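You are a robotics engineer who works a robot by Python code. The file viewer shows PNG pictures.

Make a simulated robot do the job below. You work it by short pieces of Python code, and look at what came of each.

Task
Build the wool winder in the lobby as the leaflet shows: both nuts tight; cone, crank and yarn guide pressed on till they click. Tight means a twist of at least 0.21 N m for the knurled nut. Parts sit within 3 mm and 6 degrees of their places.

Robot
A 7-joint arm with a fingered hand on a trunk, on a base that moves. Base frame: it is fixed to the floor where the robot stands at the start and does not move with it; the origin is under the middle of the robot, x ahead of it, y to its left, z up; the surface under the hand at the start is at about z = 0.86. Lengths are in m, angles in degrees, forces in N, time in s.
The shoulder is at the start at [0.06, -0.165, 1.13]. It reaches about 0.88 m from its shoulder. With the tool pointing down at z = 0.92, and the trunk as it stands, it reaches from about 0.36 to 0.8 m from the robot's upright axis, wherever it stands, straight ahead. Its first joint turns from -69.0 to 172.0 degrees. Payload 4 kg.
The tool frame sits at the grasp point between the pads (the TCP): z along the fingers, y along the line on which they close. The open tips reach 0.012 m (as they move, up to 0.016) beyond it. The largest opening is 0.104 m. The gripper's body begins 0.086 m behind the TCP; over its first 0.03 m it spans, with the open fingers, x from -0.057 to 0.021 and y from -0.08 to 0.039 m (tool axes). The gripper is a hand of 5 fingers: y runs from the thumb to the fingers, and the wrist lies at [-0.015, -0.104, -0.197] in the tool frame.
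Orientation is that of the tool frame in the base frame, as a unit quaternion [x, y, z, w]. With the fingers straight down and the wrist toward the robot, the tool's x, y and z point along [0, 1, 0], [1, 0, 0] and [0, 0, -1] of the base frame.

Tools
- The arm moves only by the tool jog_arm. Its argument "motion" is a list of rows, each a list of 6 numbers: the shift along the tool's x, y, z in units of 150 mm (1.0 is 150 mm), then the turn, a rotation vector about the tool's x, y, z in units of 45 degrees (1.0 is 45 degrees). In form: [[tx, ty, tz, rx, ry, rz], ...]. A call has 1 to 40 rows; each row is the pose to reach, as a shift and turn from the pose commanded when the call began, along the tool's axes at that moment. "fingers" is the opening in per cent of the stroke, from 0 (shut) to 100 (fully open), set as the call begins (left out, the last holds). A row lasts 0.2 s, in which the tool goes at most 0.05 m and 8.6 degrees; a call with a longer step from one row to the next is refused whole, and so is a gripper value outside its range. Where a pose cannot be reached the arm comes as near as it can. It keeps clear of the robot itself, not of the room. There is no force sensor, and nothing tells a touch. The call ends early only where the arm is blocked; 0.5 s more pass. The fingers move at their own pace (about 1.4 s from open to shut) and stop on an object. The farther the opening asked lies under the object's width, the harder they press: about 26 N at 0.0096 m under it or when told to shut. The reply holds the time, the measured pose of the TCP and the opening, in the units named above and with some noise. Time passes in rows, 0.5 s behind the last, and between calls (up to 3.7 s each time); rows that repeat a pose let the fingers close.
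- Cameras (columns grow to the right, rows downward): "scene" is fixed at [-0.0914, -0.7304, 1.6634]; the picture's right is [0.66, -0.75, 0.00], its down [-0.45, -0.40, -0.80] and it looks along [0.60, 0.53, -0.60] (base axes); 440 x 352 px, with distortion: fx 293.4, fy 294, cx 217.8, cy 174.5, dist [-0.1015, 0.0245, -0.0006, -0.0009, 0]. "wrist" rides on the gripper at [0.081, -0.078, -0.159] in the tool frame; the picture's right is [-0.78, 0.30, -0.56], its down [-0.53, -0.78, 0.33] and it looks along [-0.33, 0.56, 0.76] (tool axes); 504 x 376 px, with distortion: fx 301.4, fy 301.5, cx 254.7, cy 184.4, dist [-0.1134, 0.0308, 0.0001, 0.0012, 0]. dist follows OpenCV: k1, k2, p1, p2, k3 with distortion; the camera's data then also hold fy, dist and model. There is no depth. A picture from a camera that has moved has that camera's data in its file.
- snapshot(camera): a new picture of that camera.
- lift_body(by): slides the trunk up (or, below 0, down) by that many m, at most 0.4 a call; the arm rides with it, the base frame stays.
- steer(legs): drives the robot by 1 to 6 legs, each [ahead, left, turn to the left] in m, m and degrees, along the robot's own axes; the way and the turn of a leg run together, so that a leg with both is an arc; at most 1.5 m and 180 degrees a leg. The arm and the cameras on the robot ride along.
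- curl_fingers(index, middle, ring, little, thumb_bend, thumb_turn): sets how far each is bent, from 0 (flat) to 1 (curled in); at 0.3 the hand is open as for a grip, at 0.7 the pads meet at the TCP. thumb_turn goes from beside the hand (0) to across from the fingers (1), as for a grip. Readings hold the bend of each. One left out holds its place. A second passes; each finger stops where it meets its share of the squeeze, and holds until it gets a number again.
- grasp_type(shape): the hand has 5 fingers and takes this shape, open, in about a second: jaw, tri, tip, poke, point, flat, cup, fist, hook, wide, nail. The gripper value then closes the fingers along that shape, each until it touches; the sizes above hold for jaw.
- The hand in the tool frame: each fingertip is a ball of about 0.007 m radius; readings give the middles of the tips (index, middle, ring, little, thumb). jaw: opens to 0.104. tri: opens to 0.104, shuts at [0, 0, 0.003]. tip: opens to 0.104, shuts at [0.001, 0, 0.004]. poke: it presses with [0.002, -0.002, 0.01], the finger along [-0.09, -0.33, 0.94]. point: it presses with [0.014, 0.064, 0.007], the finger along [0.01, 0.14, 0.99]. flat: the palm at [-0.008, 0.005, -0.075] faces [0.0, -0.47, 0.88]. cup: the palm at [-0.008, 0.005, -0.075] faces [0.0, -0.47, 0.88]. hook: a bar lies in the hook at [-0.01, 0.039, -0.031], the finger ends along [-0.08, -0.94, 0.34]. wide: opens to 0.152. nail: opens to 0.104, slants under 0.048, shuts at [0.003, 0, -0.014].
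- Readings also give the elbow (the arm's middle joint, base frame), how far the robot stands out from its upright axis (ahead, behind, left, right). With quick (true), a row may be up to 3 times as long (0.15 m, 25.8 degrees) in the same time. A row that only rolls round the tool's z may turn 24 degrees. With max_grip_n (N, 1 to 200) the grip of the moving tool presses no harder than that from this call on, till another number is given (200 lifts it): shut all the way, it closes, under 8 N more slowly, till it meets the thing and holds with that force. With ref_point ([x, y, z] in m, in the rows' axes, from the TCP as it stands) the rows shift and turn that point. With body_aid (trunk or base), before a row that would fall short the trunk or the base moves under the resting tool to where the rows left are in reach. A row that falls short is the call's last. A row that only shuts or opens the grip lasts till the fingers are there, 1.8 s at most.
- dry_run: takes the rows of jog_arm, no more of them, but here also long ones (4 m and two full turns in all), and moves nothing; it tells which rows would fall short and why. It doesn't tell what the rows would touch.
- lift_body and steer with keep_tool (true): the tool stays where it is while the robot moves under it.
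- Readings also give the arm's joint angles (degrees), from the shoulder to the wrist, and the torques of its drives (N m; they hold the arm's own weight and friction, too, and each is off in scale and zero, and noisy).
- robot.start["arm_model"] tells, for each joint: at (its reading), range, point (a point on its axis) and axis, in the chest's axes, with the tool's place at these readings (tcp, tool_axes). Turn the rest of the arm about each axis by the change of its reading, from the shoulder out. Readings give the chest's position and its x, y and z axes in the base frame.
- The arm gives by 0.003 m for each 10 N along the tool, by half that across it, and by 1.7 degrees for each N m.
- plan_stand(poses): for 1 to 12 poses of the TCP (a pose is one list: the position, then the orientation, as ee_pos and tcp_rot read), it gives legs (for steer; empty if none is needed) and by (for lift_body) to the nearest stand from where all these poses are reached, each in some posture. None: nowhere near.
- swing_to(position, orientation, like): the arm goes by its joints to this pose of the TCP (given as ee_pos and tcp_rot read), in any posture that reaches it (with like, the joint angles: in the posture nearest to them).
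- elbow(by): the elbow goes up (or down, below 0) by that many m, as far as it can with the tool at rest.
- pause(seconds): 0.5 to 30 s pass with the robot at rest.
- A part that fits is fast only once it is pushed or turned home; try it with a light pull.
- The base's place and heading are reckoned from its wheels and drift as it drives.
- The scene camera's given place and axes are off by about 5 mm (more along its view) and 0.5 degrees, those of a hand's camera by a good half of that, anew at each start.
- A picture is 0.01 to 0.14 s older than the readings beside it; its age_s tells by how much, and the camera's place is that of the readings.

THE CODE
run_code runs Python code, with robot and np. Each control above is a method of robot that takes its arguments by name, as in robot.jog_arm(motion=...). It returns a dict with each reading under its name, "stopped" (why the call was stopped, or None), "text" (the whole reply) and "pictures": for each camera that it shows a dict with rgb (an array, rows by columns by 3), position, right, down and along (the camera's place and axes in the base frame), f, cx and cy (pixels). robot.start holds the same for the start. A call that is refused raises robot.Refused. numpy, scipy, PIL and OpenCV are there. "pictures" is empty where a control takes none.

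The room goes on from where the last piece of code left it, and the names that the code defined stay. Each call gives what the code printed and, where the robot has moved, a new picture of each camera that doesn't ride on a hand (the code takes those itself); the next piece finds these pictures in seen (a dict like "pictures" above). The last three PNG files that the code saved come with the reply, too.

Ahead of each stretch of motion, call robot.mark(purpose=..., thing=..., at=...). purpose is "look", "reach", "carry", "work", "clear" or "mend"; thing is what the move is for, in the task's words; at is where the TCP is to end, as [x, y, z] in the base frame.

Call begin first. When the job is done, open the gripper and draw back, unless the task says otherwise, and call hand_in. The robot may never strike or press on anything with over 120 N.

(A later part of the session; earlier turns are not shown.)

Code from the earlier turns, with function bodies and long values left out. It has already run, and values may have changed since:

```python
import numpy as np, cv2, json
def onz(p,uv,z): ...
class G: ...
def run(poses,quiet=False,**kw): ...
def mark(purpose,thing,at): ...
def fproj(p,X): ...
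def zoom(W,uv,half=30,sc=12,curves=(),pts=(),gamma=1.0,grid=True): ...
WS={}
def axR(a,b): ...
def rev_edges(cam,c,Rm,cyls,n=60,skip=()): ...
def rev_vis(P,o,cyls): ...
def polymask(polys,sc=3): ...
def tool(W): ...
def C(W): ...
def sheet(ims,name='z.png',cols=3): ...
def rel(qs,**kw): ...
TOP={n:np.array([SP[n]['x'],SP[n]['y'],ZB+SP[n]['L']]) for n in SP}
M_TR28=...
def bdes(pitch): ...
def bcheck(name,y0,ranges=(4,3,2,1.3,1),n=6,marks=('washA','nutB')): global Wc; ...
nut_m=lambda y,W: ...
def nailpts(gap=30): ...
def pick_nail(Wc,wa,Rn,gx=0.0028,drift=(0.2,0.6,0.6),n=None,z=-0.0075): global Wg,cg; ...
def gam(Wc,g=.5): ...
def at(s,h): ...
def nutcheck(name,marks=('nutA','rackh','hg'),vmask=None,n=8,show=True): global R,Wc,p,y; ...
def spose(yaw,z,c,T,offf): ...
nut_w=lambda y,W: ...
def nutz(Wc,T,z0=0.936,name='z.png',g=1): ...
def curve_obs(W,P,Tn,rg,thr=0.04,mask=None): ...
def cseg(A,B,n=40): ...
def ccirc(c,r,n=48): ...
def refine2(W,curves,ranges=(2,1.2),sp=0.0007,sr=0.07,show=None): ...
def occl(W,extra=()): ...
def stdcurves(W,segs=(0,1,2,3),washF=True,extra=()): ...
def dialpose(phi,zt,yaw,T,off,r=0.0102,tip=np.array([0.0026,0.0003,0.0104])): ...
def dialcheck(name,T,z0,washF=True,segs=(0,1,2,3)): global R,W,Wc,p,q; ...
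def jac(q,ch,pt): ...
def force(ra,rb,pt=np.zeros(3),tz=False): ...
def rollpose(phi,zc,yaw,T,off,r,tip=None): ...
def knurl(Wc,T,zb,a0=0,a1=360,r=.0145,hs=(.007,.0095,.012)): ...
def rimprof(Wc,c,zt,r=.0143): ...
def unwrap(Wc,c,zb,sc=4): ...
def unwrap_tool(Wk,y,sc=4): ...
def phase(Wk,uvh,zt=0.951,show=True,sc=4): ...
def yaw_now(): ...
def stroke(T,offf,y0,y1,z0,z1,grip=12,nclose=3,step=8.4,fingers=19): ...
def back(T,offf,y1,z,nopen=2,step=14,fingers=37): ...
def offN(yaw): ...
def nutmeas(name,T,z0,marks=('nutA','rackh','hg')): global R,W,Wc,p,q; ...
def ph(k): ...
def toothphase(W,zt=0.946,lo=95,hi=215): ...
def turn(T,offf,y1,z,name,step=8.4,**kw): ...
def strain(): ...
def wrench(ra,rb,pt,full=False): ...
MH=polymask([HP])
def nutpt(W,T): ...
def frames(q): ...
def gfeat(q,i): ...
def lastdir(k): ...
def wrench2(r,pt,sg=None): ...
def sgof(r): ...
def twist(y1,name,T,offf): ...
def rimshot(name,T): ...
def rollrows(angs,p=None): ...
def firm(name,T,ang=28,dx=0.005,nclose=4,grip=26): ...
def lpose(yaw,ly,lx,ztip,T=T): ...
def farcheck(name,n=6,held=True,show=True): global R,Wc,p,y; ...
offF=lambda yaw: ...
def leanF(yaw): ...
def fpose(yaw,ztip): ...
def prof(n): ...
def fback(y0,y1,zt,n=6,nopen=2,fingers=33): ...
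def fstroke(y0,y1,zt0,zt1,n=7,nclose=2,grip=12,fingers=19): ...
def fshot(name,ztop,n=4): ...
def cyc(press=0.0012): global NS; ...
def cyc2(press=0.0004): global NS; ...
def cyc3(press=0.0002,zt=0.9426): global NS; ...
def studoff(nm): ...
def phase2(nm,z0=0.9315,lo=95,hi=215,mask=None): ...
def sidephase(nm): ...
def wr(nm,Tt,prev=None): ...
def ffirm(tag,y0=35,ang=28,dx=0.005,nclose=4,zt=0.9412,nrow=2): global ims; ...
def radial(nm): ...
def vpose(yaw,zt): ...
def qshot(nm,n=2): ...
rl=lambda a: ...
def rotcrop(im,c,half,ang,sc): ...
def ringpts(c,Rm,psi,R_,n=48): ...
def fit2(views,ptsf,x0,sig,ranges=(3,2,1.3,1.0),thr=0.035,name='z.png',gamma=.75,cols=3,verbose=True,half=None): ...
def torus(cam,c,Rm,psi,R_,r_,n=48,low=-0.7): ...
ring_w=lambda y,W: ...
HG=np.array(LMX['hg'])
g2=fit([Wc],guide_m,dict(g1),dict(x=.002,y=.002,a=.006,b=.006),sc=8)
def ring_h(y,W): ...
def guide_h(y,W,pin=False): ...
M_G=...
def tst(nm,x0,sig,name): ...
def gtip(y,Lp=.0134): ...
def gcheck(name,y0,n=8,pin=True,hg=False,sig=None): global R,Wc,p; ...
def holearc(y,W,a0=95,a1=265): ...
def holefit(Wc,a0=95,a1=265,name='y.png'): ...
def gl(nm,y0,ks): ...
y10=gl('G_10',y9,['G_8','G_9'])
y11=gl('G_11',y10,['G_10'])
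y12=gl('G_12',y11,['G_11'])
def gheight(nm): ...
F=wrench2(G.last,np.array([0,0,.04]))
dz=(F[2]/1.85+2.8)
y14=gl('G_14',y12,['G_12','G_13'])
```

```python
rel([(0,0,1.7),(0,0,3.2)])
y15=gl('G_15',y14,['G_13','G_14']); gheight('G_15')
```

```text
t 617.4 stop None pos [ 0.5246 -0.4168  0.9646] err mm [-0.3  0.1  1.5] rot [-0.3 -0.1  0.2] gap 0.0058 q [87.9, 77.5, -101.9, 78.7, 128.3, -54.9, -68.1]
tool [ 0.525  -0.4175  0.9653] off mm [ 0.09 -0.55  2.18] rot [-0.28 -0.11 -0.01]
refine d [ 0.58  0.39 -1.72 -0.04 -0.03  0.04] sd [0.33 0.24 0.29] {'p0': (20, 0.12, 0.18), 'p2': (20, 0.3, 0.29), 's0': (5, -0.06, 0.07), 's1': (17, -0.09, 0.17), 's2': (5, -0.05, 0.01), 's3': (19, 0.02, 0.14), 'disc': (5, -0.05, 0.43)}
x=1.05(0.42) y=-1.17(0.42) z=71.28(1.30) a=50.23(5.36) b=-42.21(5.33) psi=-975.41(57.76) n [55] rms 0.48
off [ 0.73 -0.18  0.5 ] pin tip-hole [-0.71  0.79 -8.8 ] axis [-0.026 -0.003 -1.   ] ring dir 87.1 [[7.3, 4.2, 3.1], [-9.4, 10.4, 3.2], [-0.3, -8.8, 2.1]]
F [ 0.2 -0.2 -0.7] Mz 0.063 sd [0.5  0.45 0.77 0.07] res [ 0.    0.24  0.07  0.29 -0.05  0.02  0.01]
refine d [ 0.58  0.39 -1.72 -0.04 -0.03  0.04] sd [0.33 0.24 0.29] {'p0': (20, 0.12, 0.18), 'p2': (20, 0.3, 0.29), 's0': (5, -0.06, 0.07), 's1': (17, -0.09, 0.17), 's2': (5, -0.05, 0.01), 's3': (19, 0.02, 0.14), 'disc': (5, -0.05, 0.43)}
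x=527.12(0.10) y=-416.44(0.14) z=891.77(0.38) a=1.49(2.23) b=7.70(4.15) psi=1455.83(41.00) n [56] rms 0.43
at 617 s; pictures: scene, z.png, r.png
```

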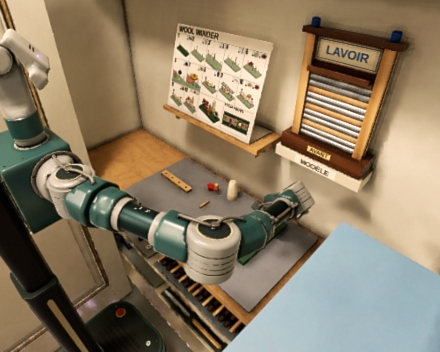

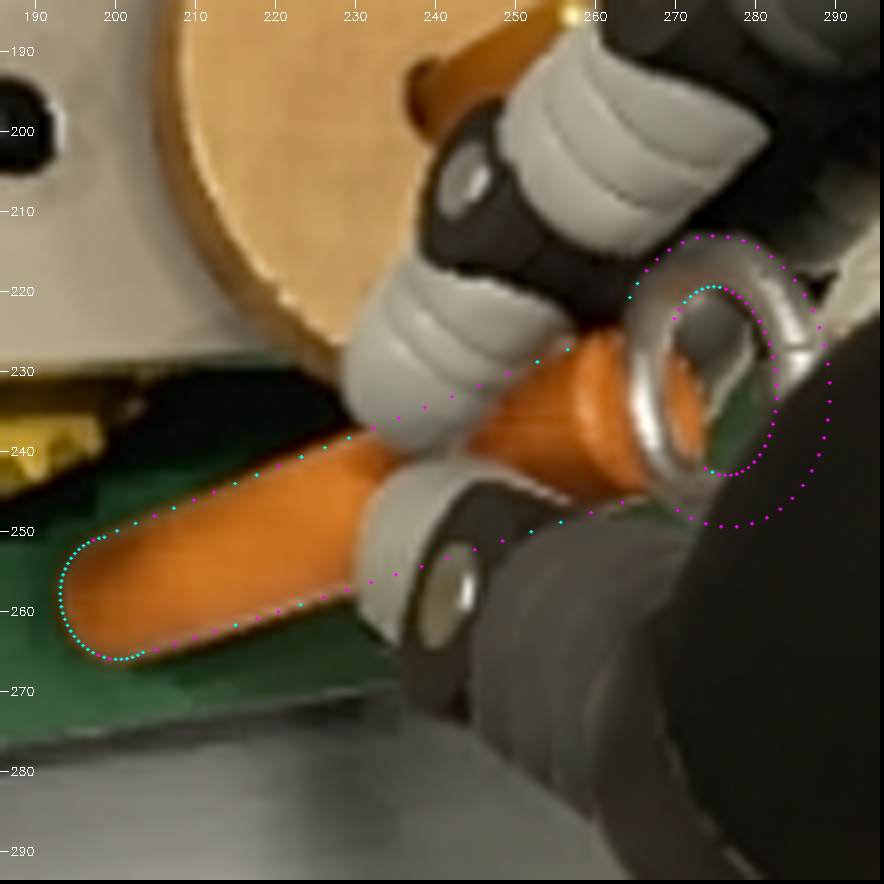

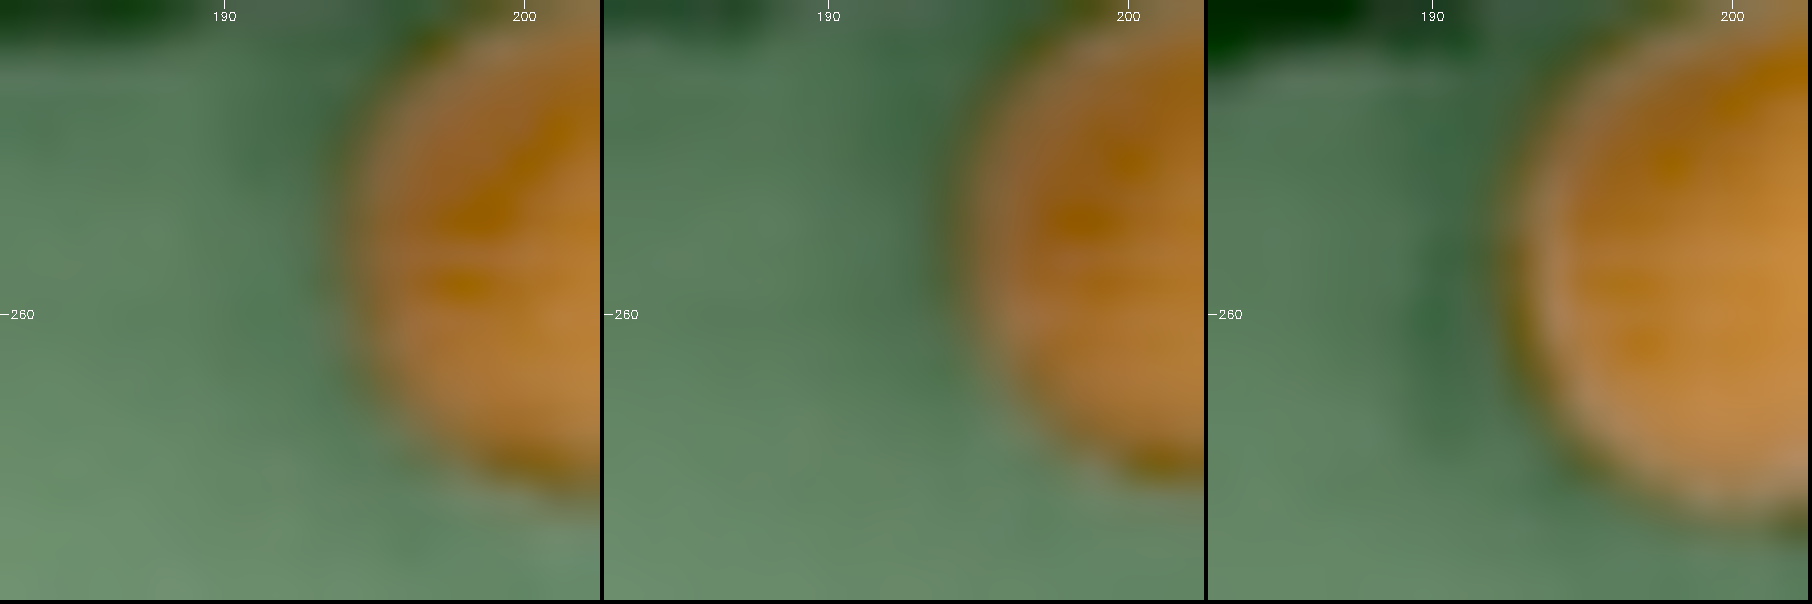

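```python
mark('work','yarn guide',[0.524,-0.417,0.958])
zN=G.p[2]-0.0050; xyN=G.p[:2]+[-0.0015,0]
def pressG(dz): return (np.r_[xyN+np.array([-0.17,-0.06])*dz,zN-dz],G.R)
run([(np.r_[xyN,zN+0.003],G.R),pressG(0),pressG(.004),pressG(.009),pressG(.014)],fingers=0,max_grip_n=22)
qshot('G_16',4); F=wrench2(G.last,np.array([0,0,.04])); print(G.last['ee_pos'],(np.array(G.last['fingertips'])[[0,1,4]]*1e3).round(1).tolist())
y=gheight('G_16')
sheet([zoom(C(WS[k]),(240,238),56,6,[],gamma=.7) for k in ('G_13','G_16')],'r.png',2)
```

```text
t 618.7 stop None pos [ 0.5235 -0.4171  0.9594] err mm [ 2.5  0.7 15.3] rot [-0.1 -1.4 -0.4] gap 0.0044 q [86.1, 77.8, -101.3, 78.6, 129.5, -52.9, -69.9]
F [ 3.  -2.2 21.6] Mz -0.099 sd [0.51 0.45 0.77 0.07] res [-0.51  0.06  0.1  -0.18  0.05 -0.01 -0.01]
[0.5235, -0.4171, 0.9594] [[8.2, -0.7, 2.0], [-10.0, 11.4, 4.1], [1.4, -7.3, 1.9]]
refine d [ 0.97 -0.48 -1.12 -0.06 -0.04  0.04] sd [0.32 0.24 0.28] {'p0': (22, 0.16, 0.17), 'p2': (23, 0.3, 0.24), 's0': (4, -0.11, 0.11), 's1': (20, -0.09, 0.13), 's2': (5, -0.11, 0.1), 's3': (19, -0.04, 0.13), 'disc': (7, -0.38, 0.54)}
x=527.13(0.10) y=-416.39(0.13) z=887.91(0.36) a=10.67(3.21) b=-17.64(3.96) psi=1445.42(61.21) n [44] rms 0.43
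at 619 s; pictures: scene, r.png
```

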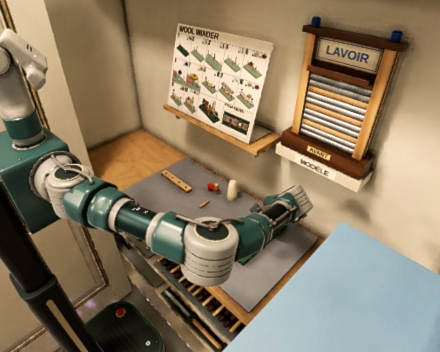

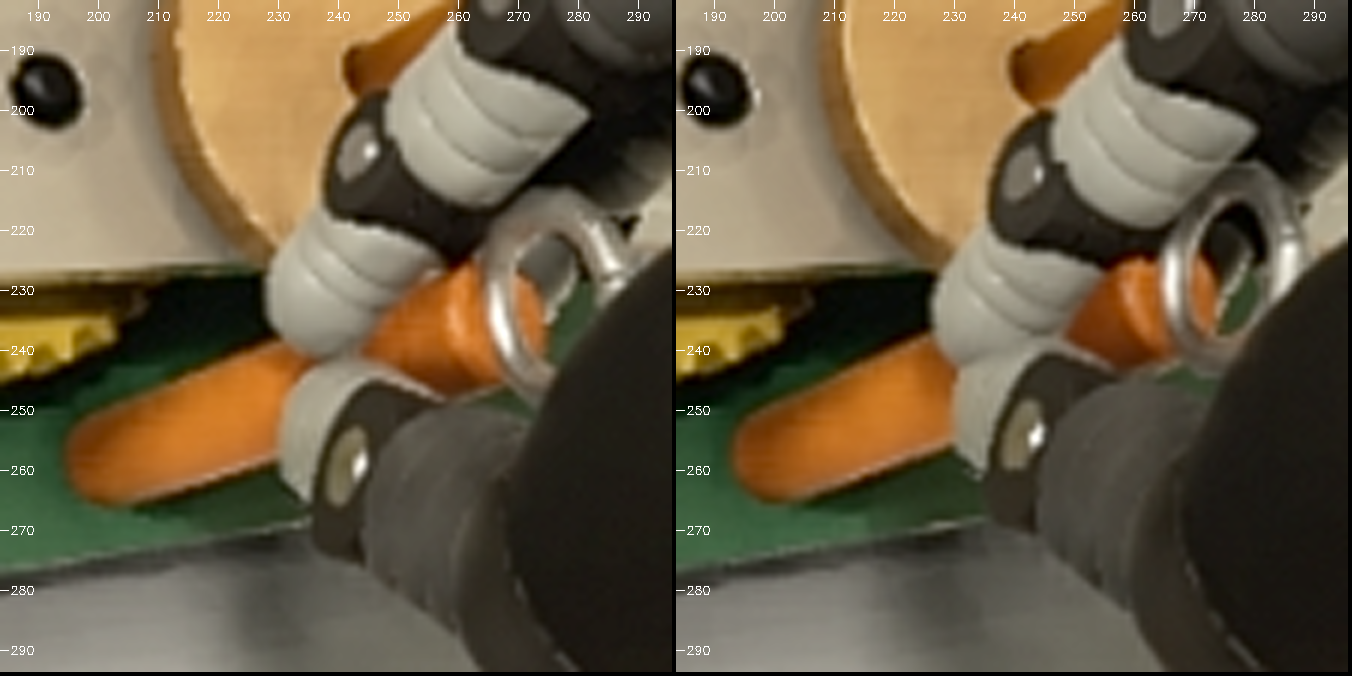

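```python
qshot('G_17',10); W=WS['G_17']
def gworld(nm,psi0=1.5,z0=.8878,mask=None,name='z.png',sx=.0001):
    W=WS[nm]; W['mask']=M_G
    ex=[((HG[0],HG[1]),.009,.885,.99),((.6053,-.3817),.016,.931,.947)]
    Wk=refine2(W,[c for c in stdcurves(W,washF=False,extra=ex) if c[0]!='hg'],ranges=(3,2,1.2)); Wk['mask']=M_G if mask is None else mask
    def m(y,W):
        Rm=axR(y['a'],y['b']); c=np.array([y['x'],y['y'],y['z']]); cy=[(.00625,0,.00625,.085)]
        P,Tn,I,Pl,o=rev_edges(W['position'],c,Rm,cy,skip=('0t',)); V=rev_vis(Pl,o,cy); P2,T2,V2=torus(W['position'],c+Rm[:,2]*.0942,Rm,y['psi'],.00875,.00186)
        return np.vstack([P,P2]),np.vstack([Tn,T2]),np.r_[V,V2]
    y=fit2([Wk],m,dict(x=HG[0],y=HG[1]+.001,z=z0,a=0.,b=-0.01,psi=psi0),dict(x=sx,y=.001,z=.002,a=.02,b=.02,psi=.3),ranges=(4,3,2,1.3,1),thr=.02,name=name)
    print('ring dir',np.degrees(y['psi']).round(1)); return y,Wk
M_G2=polymask([[(680,745),(720,725),(765,735),(815,745),(860,700),(880,665),(945,640),(945,600),(1512,600),(1512,1128),(680,1128)],[(675,720),(690,640),(715,585),(790,500),(960,400),(1060,380),(1512,700),(950,600),(860,610),(800,620),(780,670),(750,680),(740,725)]])
y17,Wk=gworld('G_17',1.2,mask=M_G2)
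sheet([zoom(C(WS[k]),(240,238),56,6,[],gamma=.7) for k in ('G_16','G_17')],'r.png',2)
```

```text
refine d [ 0.94 -0.52 -1.11 -0.05 -0.05  0.04] sd [0.33 0.23 0.29] {'p0': (22, 0.17, 0.17), 'p2': (24, 0.33, 0.23), 's0': (5, -0.09, 0.2), 's1': (19, -0.08, 0.13), 's2': (5, -0.12, 0.1), 's3': (20, -0.03, 0.13), 'disc': (8, -0.12, 0.56)}
x=527.12(0.10) y=-416.15(0.14) z=887.90(0.39) a=13.18(1.93) b=-16.75(3.67) psi=1230.14(26.75) n [55] rms 0.44
ring dir 70.5
at 619 s; pictures: z.png, r.png
```

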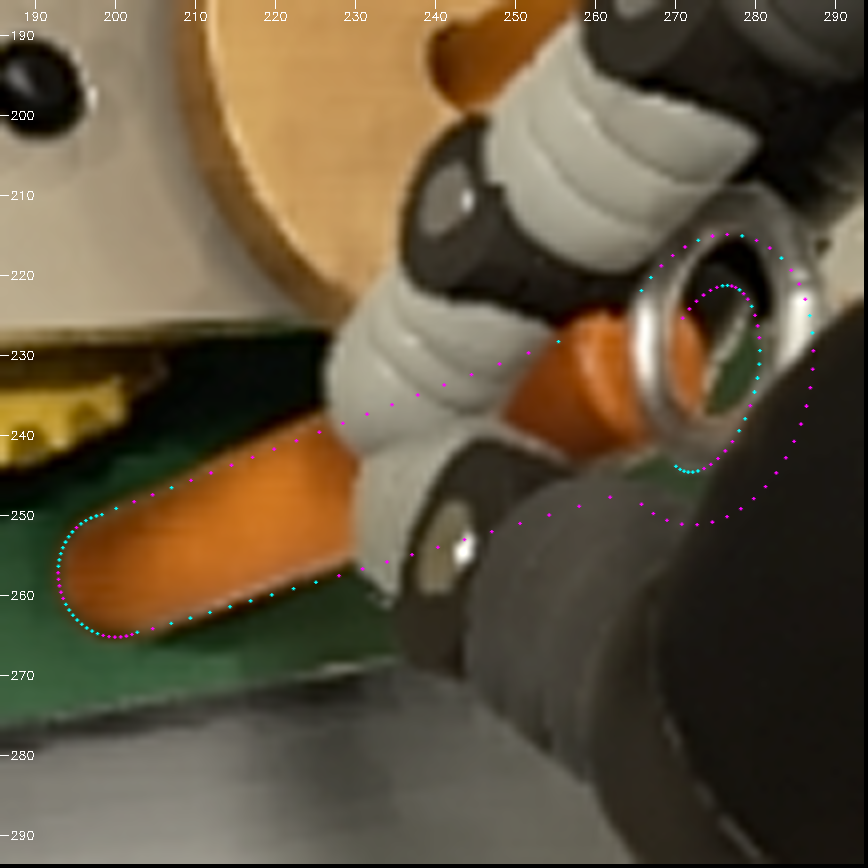

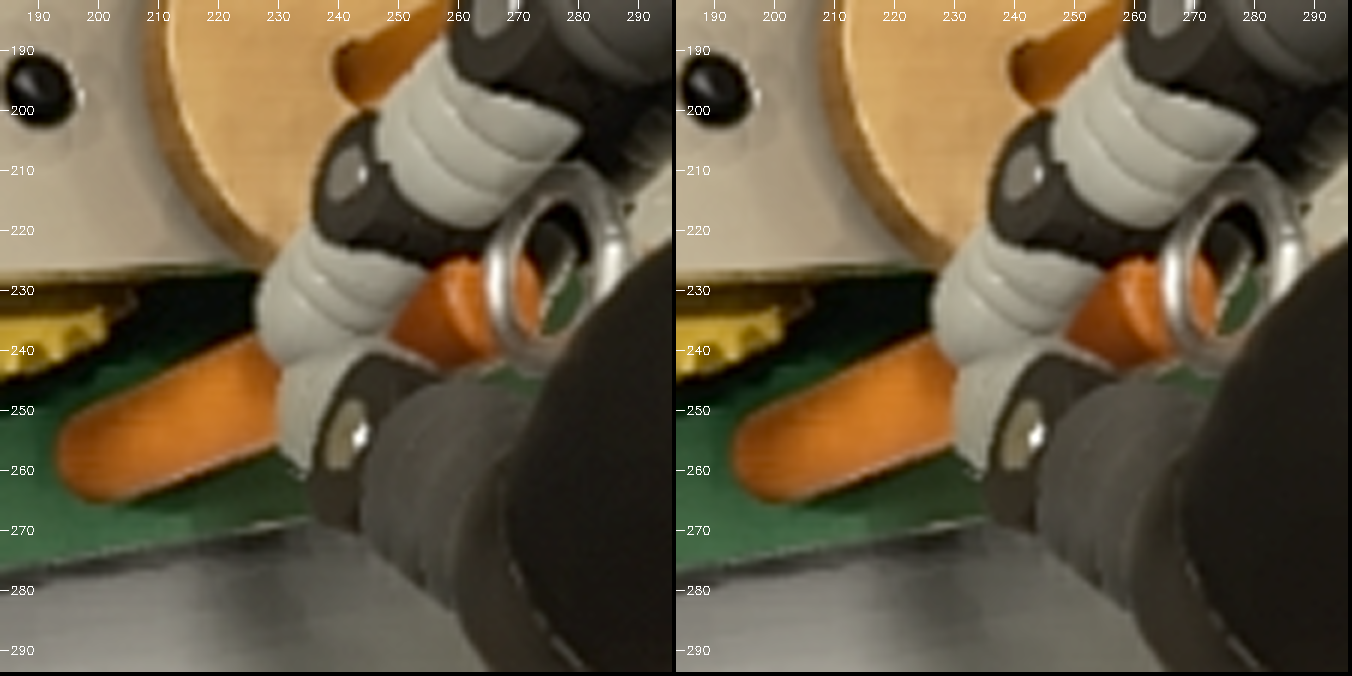

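```python
def gw_m(y,W):
    Rm=axR(y['a'],y['b']); c=np.array([y['x'],y['y'],y['z']]); cy=[(.00625,0,.00625,.085)]
    P,Tn,I,Pl,o=rev_edges(W['position'],c,Rm,cy,skip=('0t',)); V=rev_vis(Pl,o,cy); P2,T2,V2=torus(W['position'],c+Rm[:,2]*.0942,Rm,y['psi'],.00875,.00186)
    return np.vstack([P,P2]),np.vstack([Tn,T2]),np.r_[V,V2]
y17=fit2([Wk],gw_m,dict(x=HG[0],y=HG[1]+.001,z=.8879,a=-0.022,b=-0.017,psi=1.25),dict(x=.0001,y=.001,z=.002,a=.02,b=.02,psi=.3),ranges=(2,1.5,1.3,1),thr=.02); print(np.degrees(y17['psi']))
```

```text
x=527.12(0.10) y=-416.49(0.14) z=888.11(0.33) a=-27.55(2.02) b=-13.80(3.40) psi=1112.67(19.38) n [65] rms 0.48
63.75108475060854
at 619 s; pictures: z.png
```

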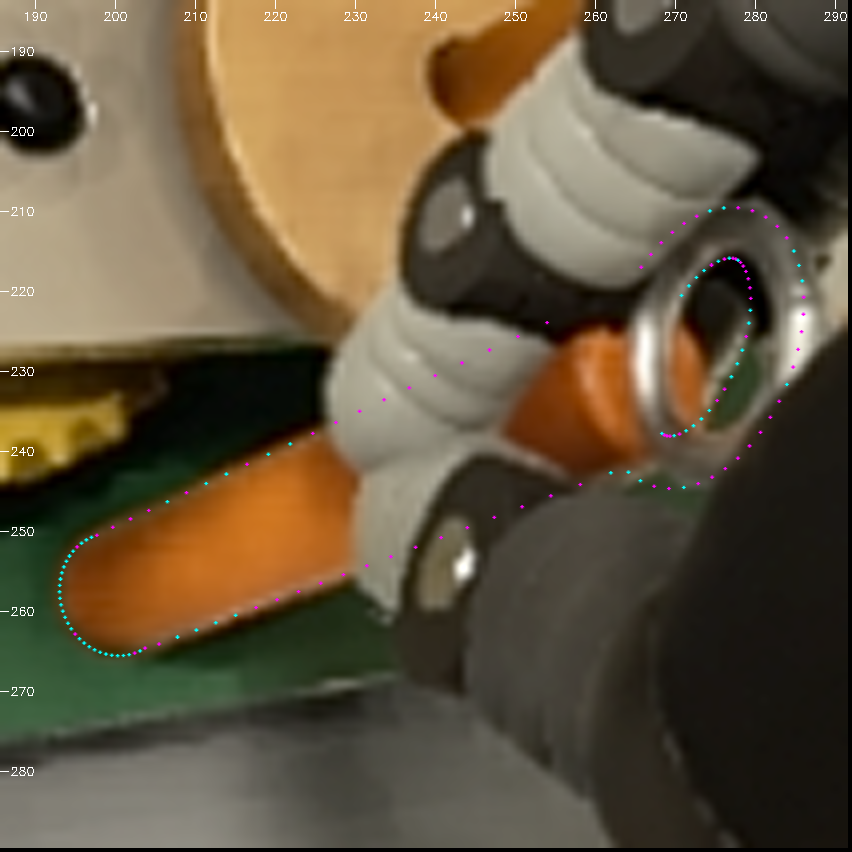

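```python
import io,contextlib
def refG(nm):
    W=WS[nm]; W['mask']=M_G
    ex=[((HG[0],HG[1]),.009,.885,.99),((.6053,-.3817),.016,.931,.947)]
    with contextlib.redirect_stdout(io.StringIO()):
        cv=[c for c in stdcurves(W,washF=False,extra=ex) if c[0]!='hg']
        m=occl(W,ex)
        cv+=[('nutN',ccirc((.4095,-.3699,.9458),.0042,24),MH),('black',ccirc(TOP['black'],.004,24),MH)][:1]
        Wk=refine2(W,cv,ranges=(3,2,1.2))
    return Wk
def ringfit(Wk,z,x0,y0,psi0,mask):
    Wk=dict(Wk,mask=mask); best=None
    from scipy.ndimage import gaussian_filter
    g=Wk['rgb'].astype(np.float32); gm=np.sqrt(sum(cv2.Sobel(g[...,k],cv2.CV_32F,1,0)**2+cv2.Sobel(g[...,k],cv2.CV_32F,0,1)**2 for k in range(3)))
    gx=np.stack([cv2.Sobel(g[...,k],cv2.CV_32F,1,0) for k in range(3)],-1); gy=np.stack([cv2.Sobel(g[...,k],cv2.CV_32F,0,1) for k in range(3)],-1)
    for psi in psi0+np.radians(np.arange(-18,19,3)):
        P,Tn,V=torus(Wk['position'],np.array([x0,y0,z]),np.eye(3),psi,.00875,.00186,low=-.5)
        for dx in np.arange(-4,4.1,.4):
            for dy in np.arange(-4,4.1,.4):
                Q=P[V]+[dx*1e-3,dy*1e-3,0]; uv=fproj(Wk,Q); tg=fproj(Wk,Q+Tn[V]*1e-4)-uv; tg/=np.linalg.norm(tg,axis=1,keepdims=True)
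                u=uv.astype(np.float32); a=cv2.remap(gx,u[None,:,0],u[None,:,1],cv2.INTER_LINEAR)[0]; b=cv2.remap(gy,u[None,:,0],u[None,:,1],cv2.INTER_LINEAR)[0]
                s=np.sqrt(np.linalg.norm(-a*tg[:,1:2]+b*tg[:,0:1],axis=1)).mean()
                if best is None or s>best[0]: best=(s,x0+dx*1e-3,y0+dy*1e-3,psi)
    y=fit2([Wk],ring_w,dict(x=best[1],y=best[2],z=z,psi=best[3],R=.00875,r=.00186),dict(x=.0005,y=.0005,psi=.06),ranges=(1.2,1),thr=.02,name=None,verbose=False)
    return y
def footfit(Wk,z):
    def m(y,W):
        cy=[(.00625,0,.00625,.012)]; P,Tn,I,Pl,o=rev_edges(W['position'],np.array([y['x'],y['y'],z]),np.eye(3),cy,skip=('0t',)); return P,Tn,rev_vis(Pl,o,cy)
    return fit2([dict(Wk,mask=None)],m,dict(x=HG[0],y=HG[1]+.001),dict(x=.002,y=.002),ranges=(3,2,1.2,1),thr=.02,name=None,verbose=False)
ims=[]
for nm,zs,ps0 in (('G_9',.8993,1.5),('G_10',.8909,1.5),('G_11',.8877,1.5),('G_12',.8877,1.5),('G_13',.8877,1.5),('G_14',.8877,1.5),('G_15',.8922,1.5),('G_17',.8877,1.3)):
    Wk=refG(nm); f_=footfit(Wk,zs); r_=ringfit(Wk,zs+.0942,HG[0],HG[1]+.001,ps0,M_G2 if nm=='G_17' else M_G)
    print(nm,'tcp z',round(tool(Wk)[0][2]*1e3,1),'foot',np.round([f_['x']*1e3,f_['y']*1e3],2),'ring',np.round([r_['x']*1e3,r_['y']*1e3],2),'dir',round(np.degrees(r_['psi']),1))
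    P,Tn,V=ring_w(r_,Wk); ims.append(zoom(Wk,(272,231),26,8,[],pts=P[V][::2],gamma=.7))
sheet(ims,'r.png',4)
```

```text
G_9 tcp z 973.7 foot [ 526.81 -417.11] ring [ 528.63 -412.47] dir 73.8
G_10 tcp z 964.8 foot [ 526.83 -416.59] ring [ 526.69 -414.21] dir 68.5
G_11 tcp z 960.8 foot [ 526.79 -416.46] ring [ 528.93 -412.93] dir 71.0
G_12 tcp z 959.8 foot [ 526.53 -416.7 ] ring [ 528.54 -412.71] dir 75.1
G_13 tcp z 958.3 foot [ 526.8  -416.83] ring [ 528.26 -412.91] dir 68.2
G_14 tcp z 960.9 foot [ 527.42 -417.25] ring [ 529.88 -413.21] dir 70.2
G_15 tcp z 964.0 foot [ 526.88 -417.22] ring [ 530.94 -412.37] dir 67.0
G_17 tcp z 958.8 foot [ 527.33 -415.98] ring [ 527.16 -413.15] dir 59.8
at 619 s; pictures: r.png
```

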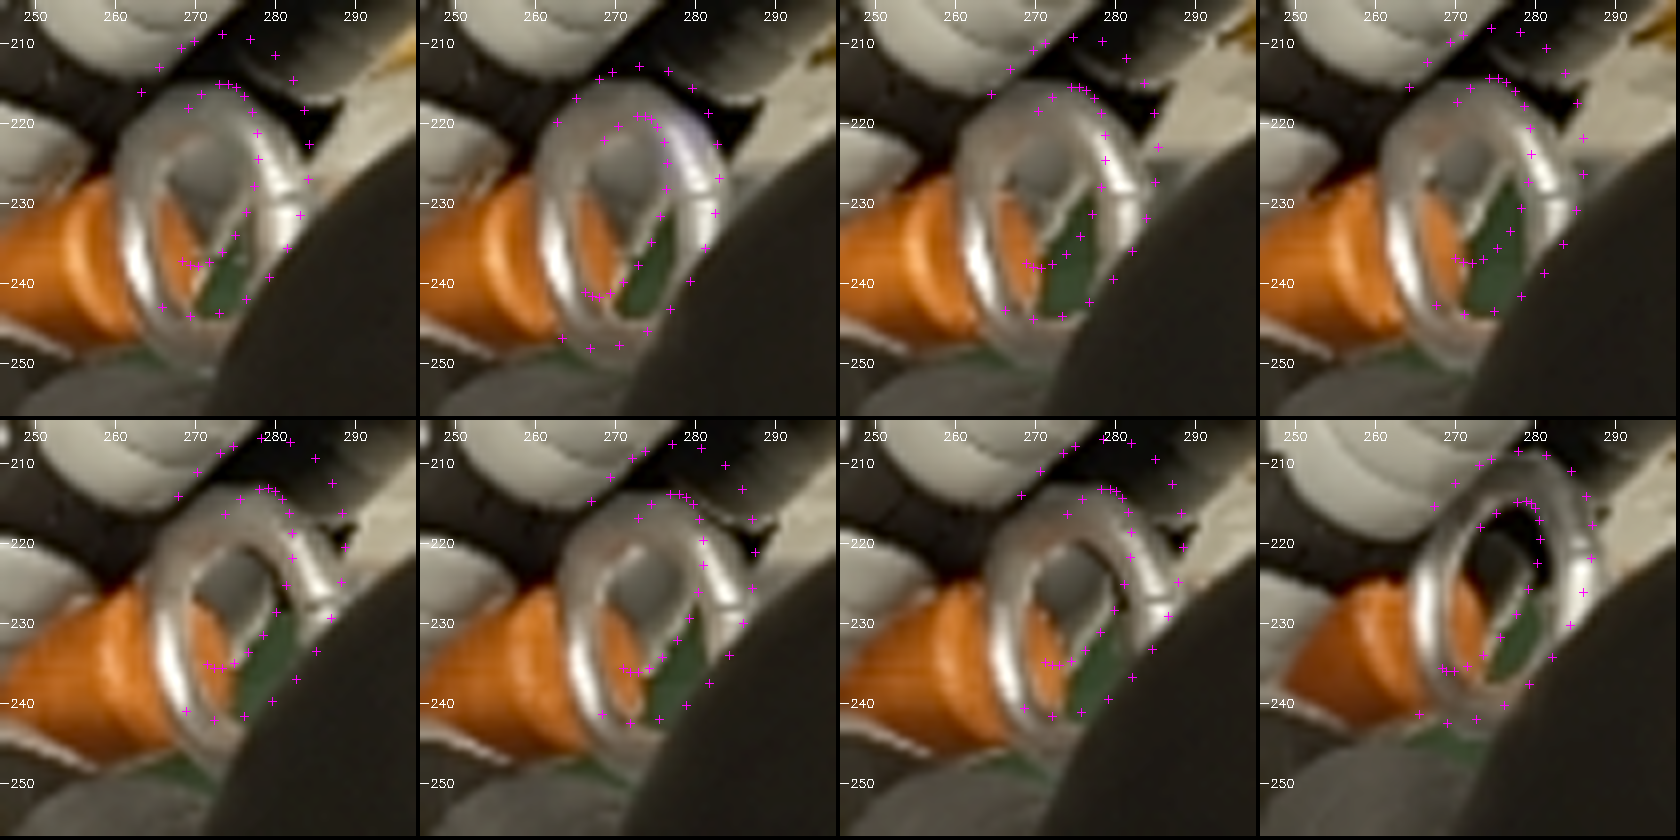

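```python
for nm,zs,uv in (('G_9',.8993,(281.3,229.6)),('G_10',.8909,(281.5,229.6)),('G_11',.8877,(281.7,229.0)),('G_12',.8877,(282.6,229.2)),('G_13',.8877,(285.7,227.1)),('G_14',.8877,(284.7,228.1)),('G_15',.8922,(286,227)),('G_17',.8877,(286,221.2))):
    Wk=refG(nm); f_=footfit(Wk,zs); X=onz(Wk,np.array(uv),zs+.1042); print(nm,'foot',np.round([f_['x']*1e3,f_['y']*1e3],2),'seam',(X[:2]*1e3).round(2),'lean mm',((X[:2]-[f_['x'],f_['y']])*1e3).round(1))
```

```text
G_9 foot [ 526.81 -417.11] seam [ 526.26 -416.61] lean mm [-0.5  0.5]
G_10 foot [ 526.83 -416.59] seam [ 526.27 -416.2 ] lean mm [-0.6  0.4]
G_11 foot [ 526.79 -416.46] seam [ 526.28 -416.48] lean mm [-0.5 -0. ]
G_12 foot [ 526.53 -416.7 ] seam [ 525.79 -416.93] lean mm [-0.7 -0.2]
G_13 foot [ 526.8  -416.83] seam [ 525.82 -416.92] lean mm [-1.  -0.1]
G_14 foot [ 527.42 -417.25] seam [ 527.6  -417.42] lean mm [ 0.2 -0.2]
G_15 foot [ 526.88 -417.22] seam [ 528.97 -416.45] lean mm [2.1 0.8]
G_17 foot [ 527.33 -415.98] seam [ 527.7  -413.48] lean mm [0.4 2.5]
at 619 s; pictures: none, as the robot has not moved
```

```python
run([pressG(.009),pressG(.003),(np.r_[xyN+[.0004,-.0008],zN+0.0005],G.R),(np.r_[xyN+[.0004,-.0008],zN+0.002],G.R)],fingers=0,max_grip_n=14)
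qshot('G_18',8); F=wrench2(G.last,np.array([0,0,.04])); print(G.last['ee_pos'],(np.array(G.last['fingertips'])[[0,1,4]]*1e3).round(1).tolist())
Wk=refG('G_18'); f_=footfit(Wk,.8877); print('tcp',tool(Wk)[0],(tool(Wk)[0]-G.p)*1e3,'foot',np.round([f_['x']*1e3,f_['y']*1e3],2))
sheet([zoom(C(WS[k]),(240,238),56,8,[],gamma=.7) for k in ('G_17','G_18')],'r.png',2)
```

```text
t 620.0 stop None pos [ 0.5233 -0.4191  0.9605] err mm [-0.5 -1.4  0.4] rot [-0.1 -0.1  0.1] gap 0.0032 q [88.8, 77.5, -103.9, 78.6, 129.3, -54.1, -69.1]
F [-0.1  0.5 -1.5] Mz 0.051 sd [0.5  0.45 0.78 0.07] res [ 0.39 -0.49 -0.11 -0.15 -0.01 -0.02  0.01]
[0.5233, -0.4191, 0.9605] [[8.0, 0.6, 2.0], [-8.4, 13.0, 4.9], [0.7, -8.0, 2.1]]
tcp [ 0.5237 -0.4178  0.9596] [-0.1015 -0.0844 -0.4577] foot [ 526.75 -416.6 ]
at 620 s; pictures: scene, r.png
```

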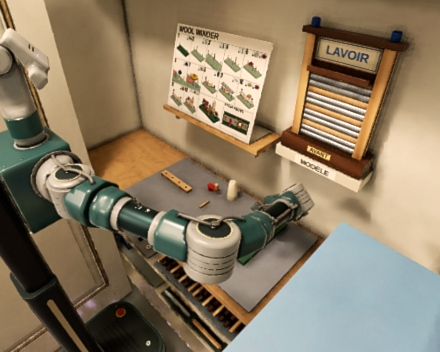

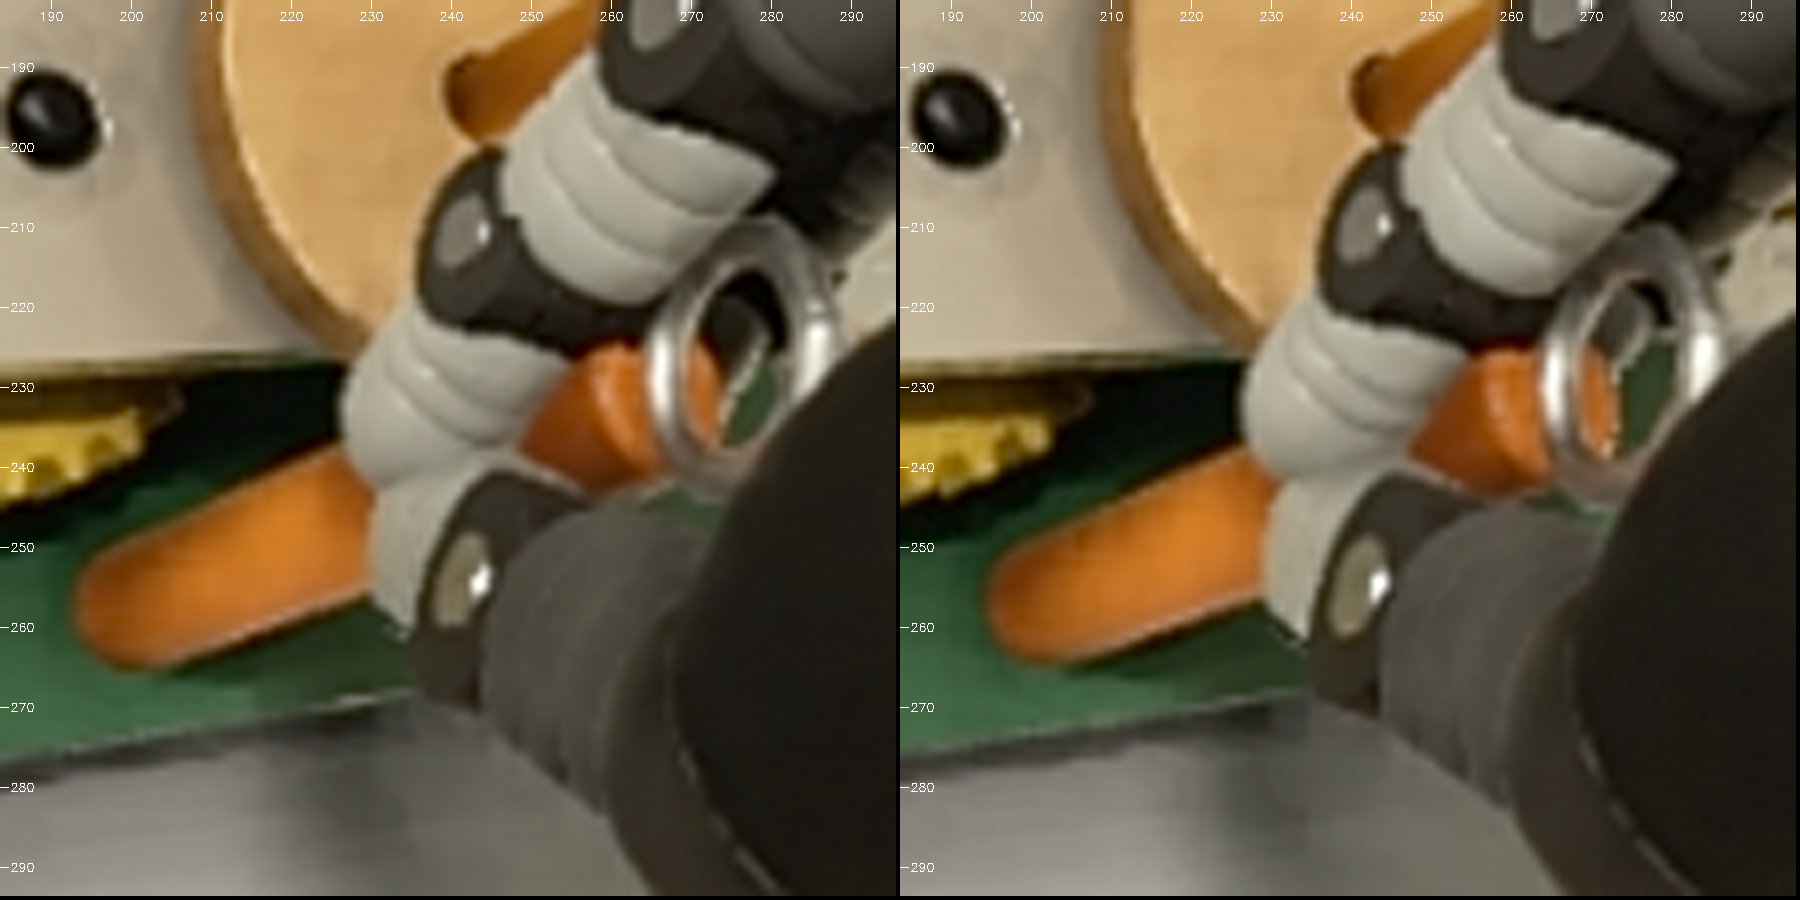

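```python
def gw_m(y,W):
    Rm=axR(y['a'],y['b']); c=np.array([y['x'],y['y'],y['z']]); cy=[(.00625,0,.00625,.085)]
    P,Tn,I,Pl,o=rev_edges(W['position'],c,Rm,cy,skip=('0t',)); V=rev_vis(Pl,o,cy); P2,T2,V2=torus(W['position'],c+Rm[:,2]*.0942,Rm,y['psi'],.00875,.00186,low=-.95)
    return np.vstack([P,P2]),np.vstack([Tn,T2]),np.r_[V,V2]
X=onz(Wk,np.array([285.2,221.8]),.8877+.1042); print('lean',((X[:2]-[f_['x'],f_['y']])*1e3).round(1))
Wk['mask']=M_G2; ims=[]
for ps in (66,72,78):
    Rm=np.eye(3); P,Tn,V=torus(Wk['position'],np.array([X[0],X[1],.8877+.0942]),Rm,np.radians(ps),.00875,.00186,low=-.95)
    ims.append(zoom(Wk,(275,227),22,14,[],pts=P[V],gamma=.7))
sheet(ims,'r.png',3)
y18=fit2([Wk],gw_m,dict(x=f_['x'],y=f_['y'],z=.8877,a=-(X[1]-f_['y'])/.104,b=(X[0]-f_['x'])/.104,psi=np.radians(72)),dict(x=.0002,y=.0003,z=.0005,a=.01,b=.01,psi=.15),ranges=(1.5,1.2,1),thr=.02); print(np.degrees(y18['psi']))
```

```text
lean [1.1 2.7]
x=526.72(0.16) y=-416.44(0.12) z=887.64(0.33) a=-21.77(1.66) b=9.35(2.71) psi=1182.81(18.69) n [74] rms 0.39
67.76993477647594
at 620 s; pictures: r.png, z.png
```

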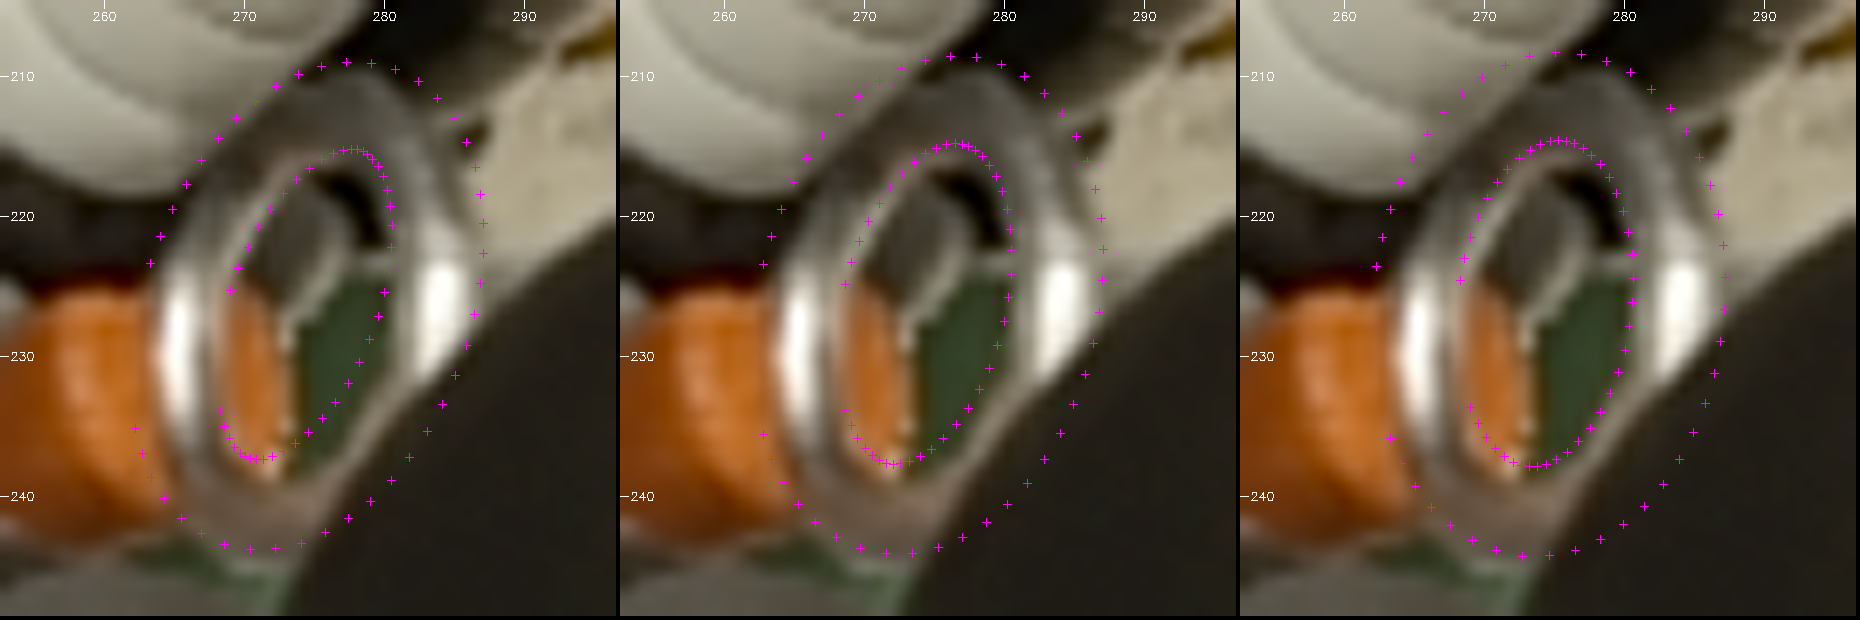

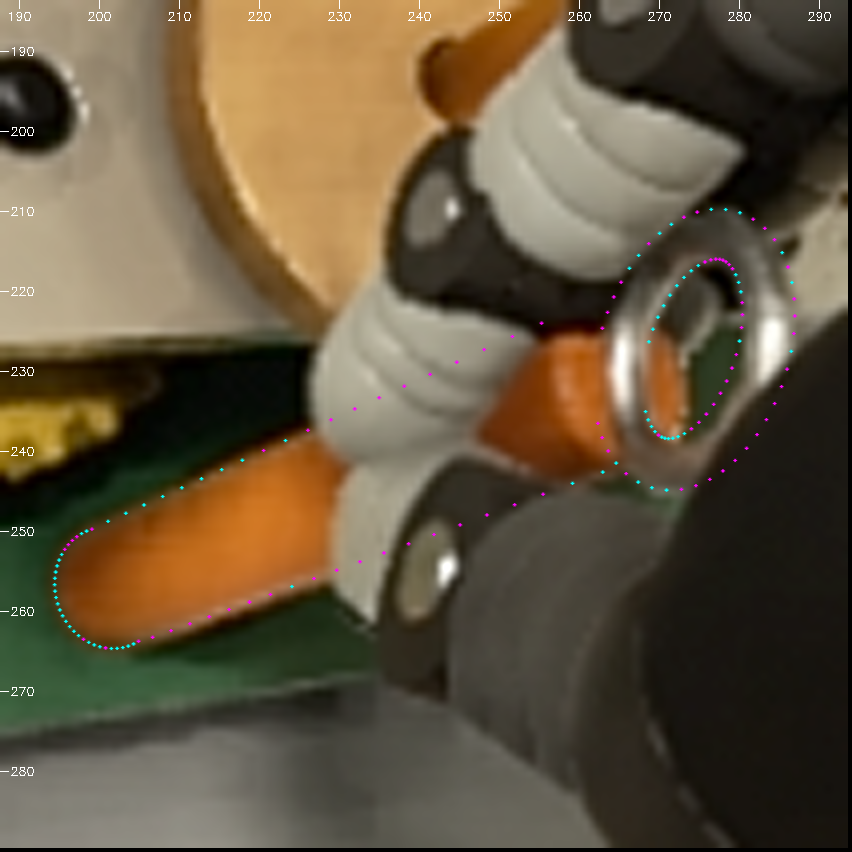

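```python
mark('mend','yarn guide',G.p+[0,0,.005])
z0_=G.p[2]
for k in range(5):
    run([(G.p+[0,0,.0012],G.R)],quiet=True); qshot(f'G_19{k}',3); F=wrench2(G.last,np.array([0,0,.04]))
    Wk=refG(f'G_19{k}'); f_=footfit(Wk,.8877); pz=tool(Wk)[0]
    print('  cmd',round((G.p[2]-z0_)*1e3,1),'tcp',pz.round(4),((pz-G.p)*1e3).round(1),G.last['ee_pos'][2],'foot',np.round([f_['x']*1e3,f_['y']*1e3],2),(np.array(G.last['fingertips'])[[0,1,4]]*1e3).round(1).tolist())
    if f_['x']>.5278 and F[2]>-1.5: print('free'); break
sheet([zoom(C(WS[k]),(240,238),56,8,[],gamma=.7) for k in ('G_18',f'G_19{k}')],'r.png',2)
```

```text
F [-0.2 -0.4 -4.5] Mz 0.051 sd [0.5  0.45 0.77 0.07] res [ 0.27  0.33  0.01  0.43 -0.08  0.03  0.01]
  cmd 1.2 tcp [ 0.5232 -0.4184  0.9603] [-0.5 -0.7 -1. ] 0.9609 foot [ 526.88 -416.35] [[8.0, 0.6, 2.0], [-8.0, 12.1, 5.3], [0.7, -8.0, 2.1]]
F [ 0.9 -0.4 -7.8] Mz 0.018 sd [0.5  0.45 0.77 0.07] res [ 0.44  0.41 -0.06  0.48 -0.08  0.03  0.01]
  cmd 2.4 tcp [ 0.5231 -0.4189  0.961 ] [-0.7 -1.2 -1.5] 0.9617 foot [ 527.12 -416.63] [[8.0, 0.6, 2.0], [-9.5, 11.9, 5.1], [1.3, -7.5, 2.0]]
F [ 0.8 -0.1 -0.9] Mz 0.023 sd [0.5  0.45 0.77 0.07] res [ 0.19  0.38  0.01  0.39 -0.06  0.03  0.01]
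  cmd 3.6 tcp [ 0.5236 -0.4181  0.9643] [-0.1 -0.4  0.6] 0.9655 foot [ 528.8  -415.83] [[8.0, 0.6, 2.0], [-9.5, 11.9, 5.1], [1.3, -7.5, 2.0]]
free
at 622 s; pictures: scene, r.png
```

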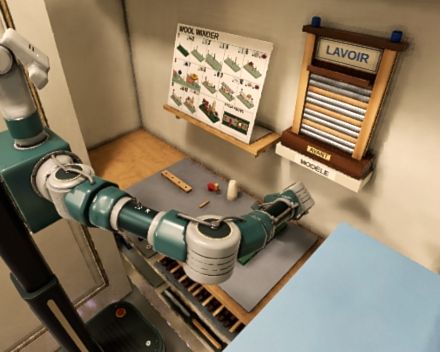

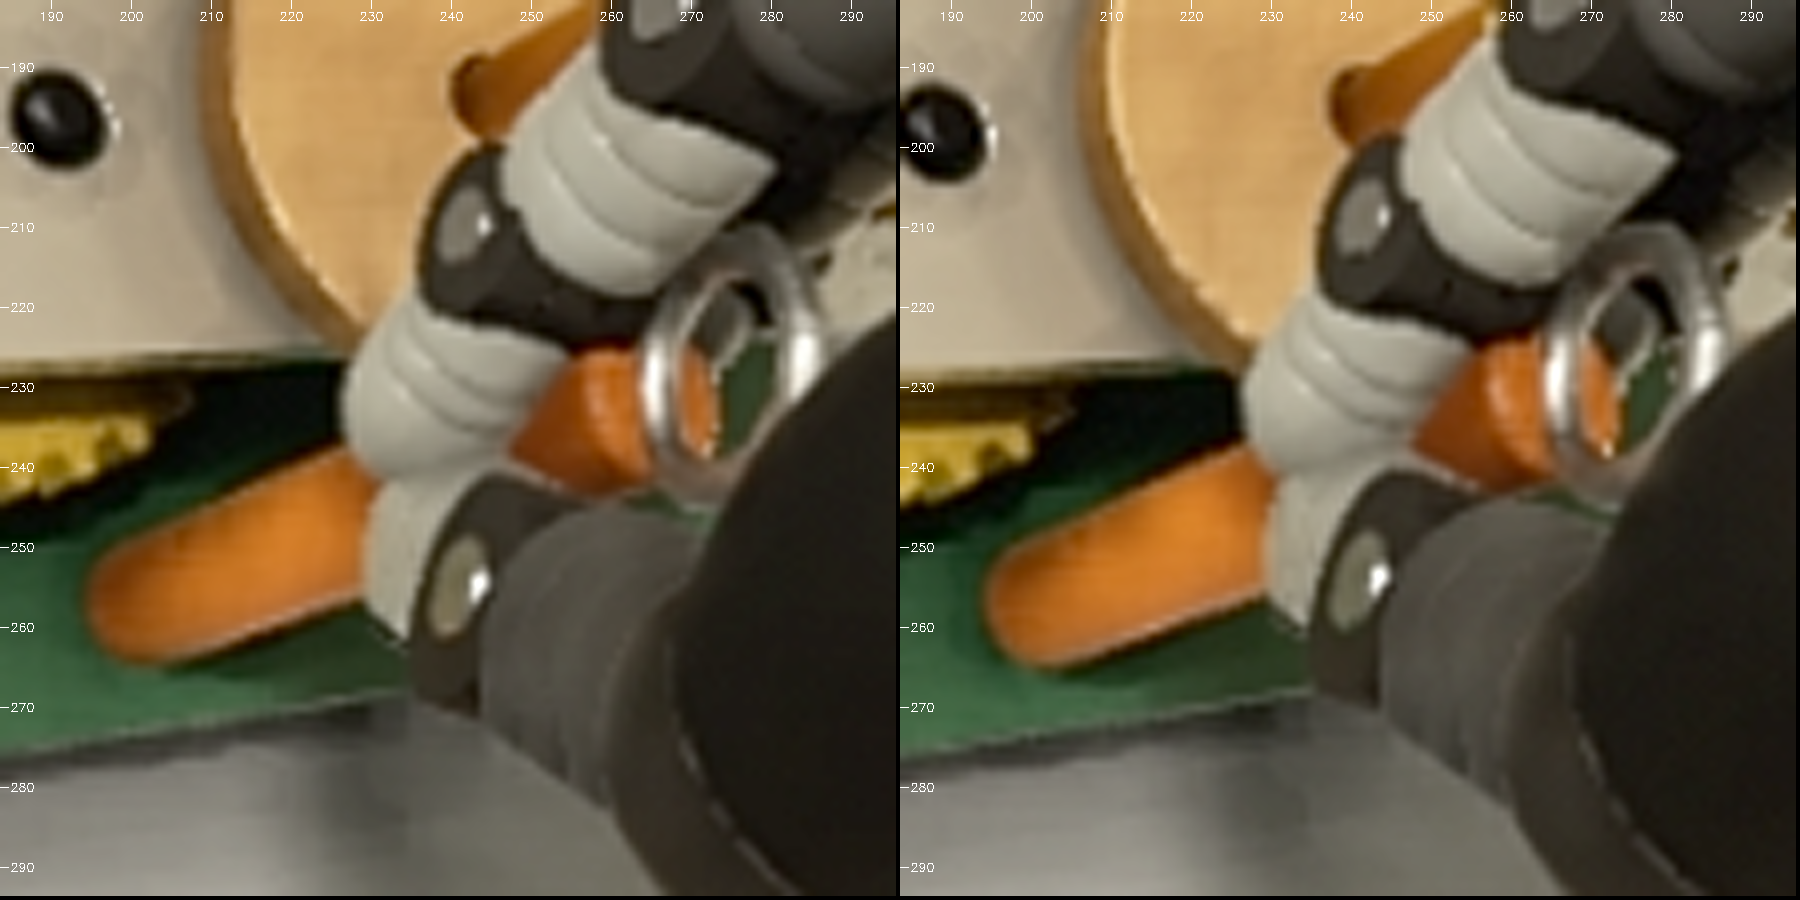

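```python
for nm,mk in (('G_1',MH),('G_2',M_TR28),('G_3',M_G)):
    Wk=dict(C(WS[nm]),mask=mk)
    y=fit2([Wk],gw_m,dict(x=g2['x'],y=-.0095,z=.8835,a=0.,b=0.,psi=np.radians(-3.3)),dict(x=.001,y=.001,z=.001,a=.01,b=.01,psi=.15),ranges=(2,1.5,1.2,1),thr=.02,name=None); print(nm,np.degrees(y['psi']).round(1))
Wc=refG('G_192'); Wc['mask']=M_G2; p,R=tool(Wc)
y19=fit2([Wc],gw_m,dict(y18,z=.8921),dict(x=.0002,y=.0005,z=.001,a=.01,b=.01,psi=.15),ranges=(2,1.5,1.2,1),thr=.02); print(np.degrees(y19['psi']))
def toheld(y,Wc):
    p,R=tool(Wc); Rm=axR(y['a'],y['b']); c=np.array([y['x'],y['y'],y['z']])
    return R.T@(c-p),R.T@(-Rm[:,2]),R.T@Rm@[np.cos(y['psi']),np.sin(y['psi']),0]
print(toheld(y19,Wc))
```

```text
x=525.55(0.13) y=-9.66(0.35) z=883.36(0.78) a=-2.93(3.85) b=-2.10(2.13) psi=-80.99(21.10) n [94] rms 0.34
G_1 -4.6
x=525.67(0.09) y=-9.53(0.34) z=883.99(0.74) a=3.48(3.23) b=-1.28(1.53) psi=-55.04(21.00) n [105] rms 0.27
G_2 -3.2
x=526.37(0.10) y=-9.43(0.33) z=883.99(0.71) a=4.91(3.21) b=-1.28(1.43) psi=-110.43(15.04) n [105] rms 0.32
G_3 -6.3
x=526.64(0.18) y=-416.51(0.12) z=891.94(0.41) a=-18.48(1.54) b=17.12(3.06) psi=1284.62(16.62) n [88] rms 0.41
73.6035431091694
(array([0.0004, 0.0007, 0.0724]), array([ 0.027 , -0.0583,  0.9979]), array([0.3526, 0.9347, 0.0451]))
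at 622 s; pictures: z.png
```

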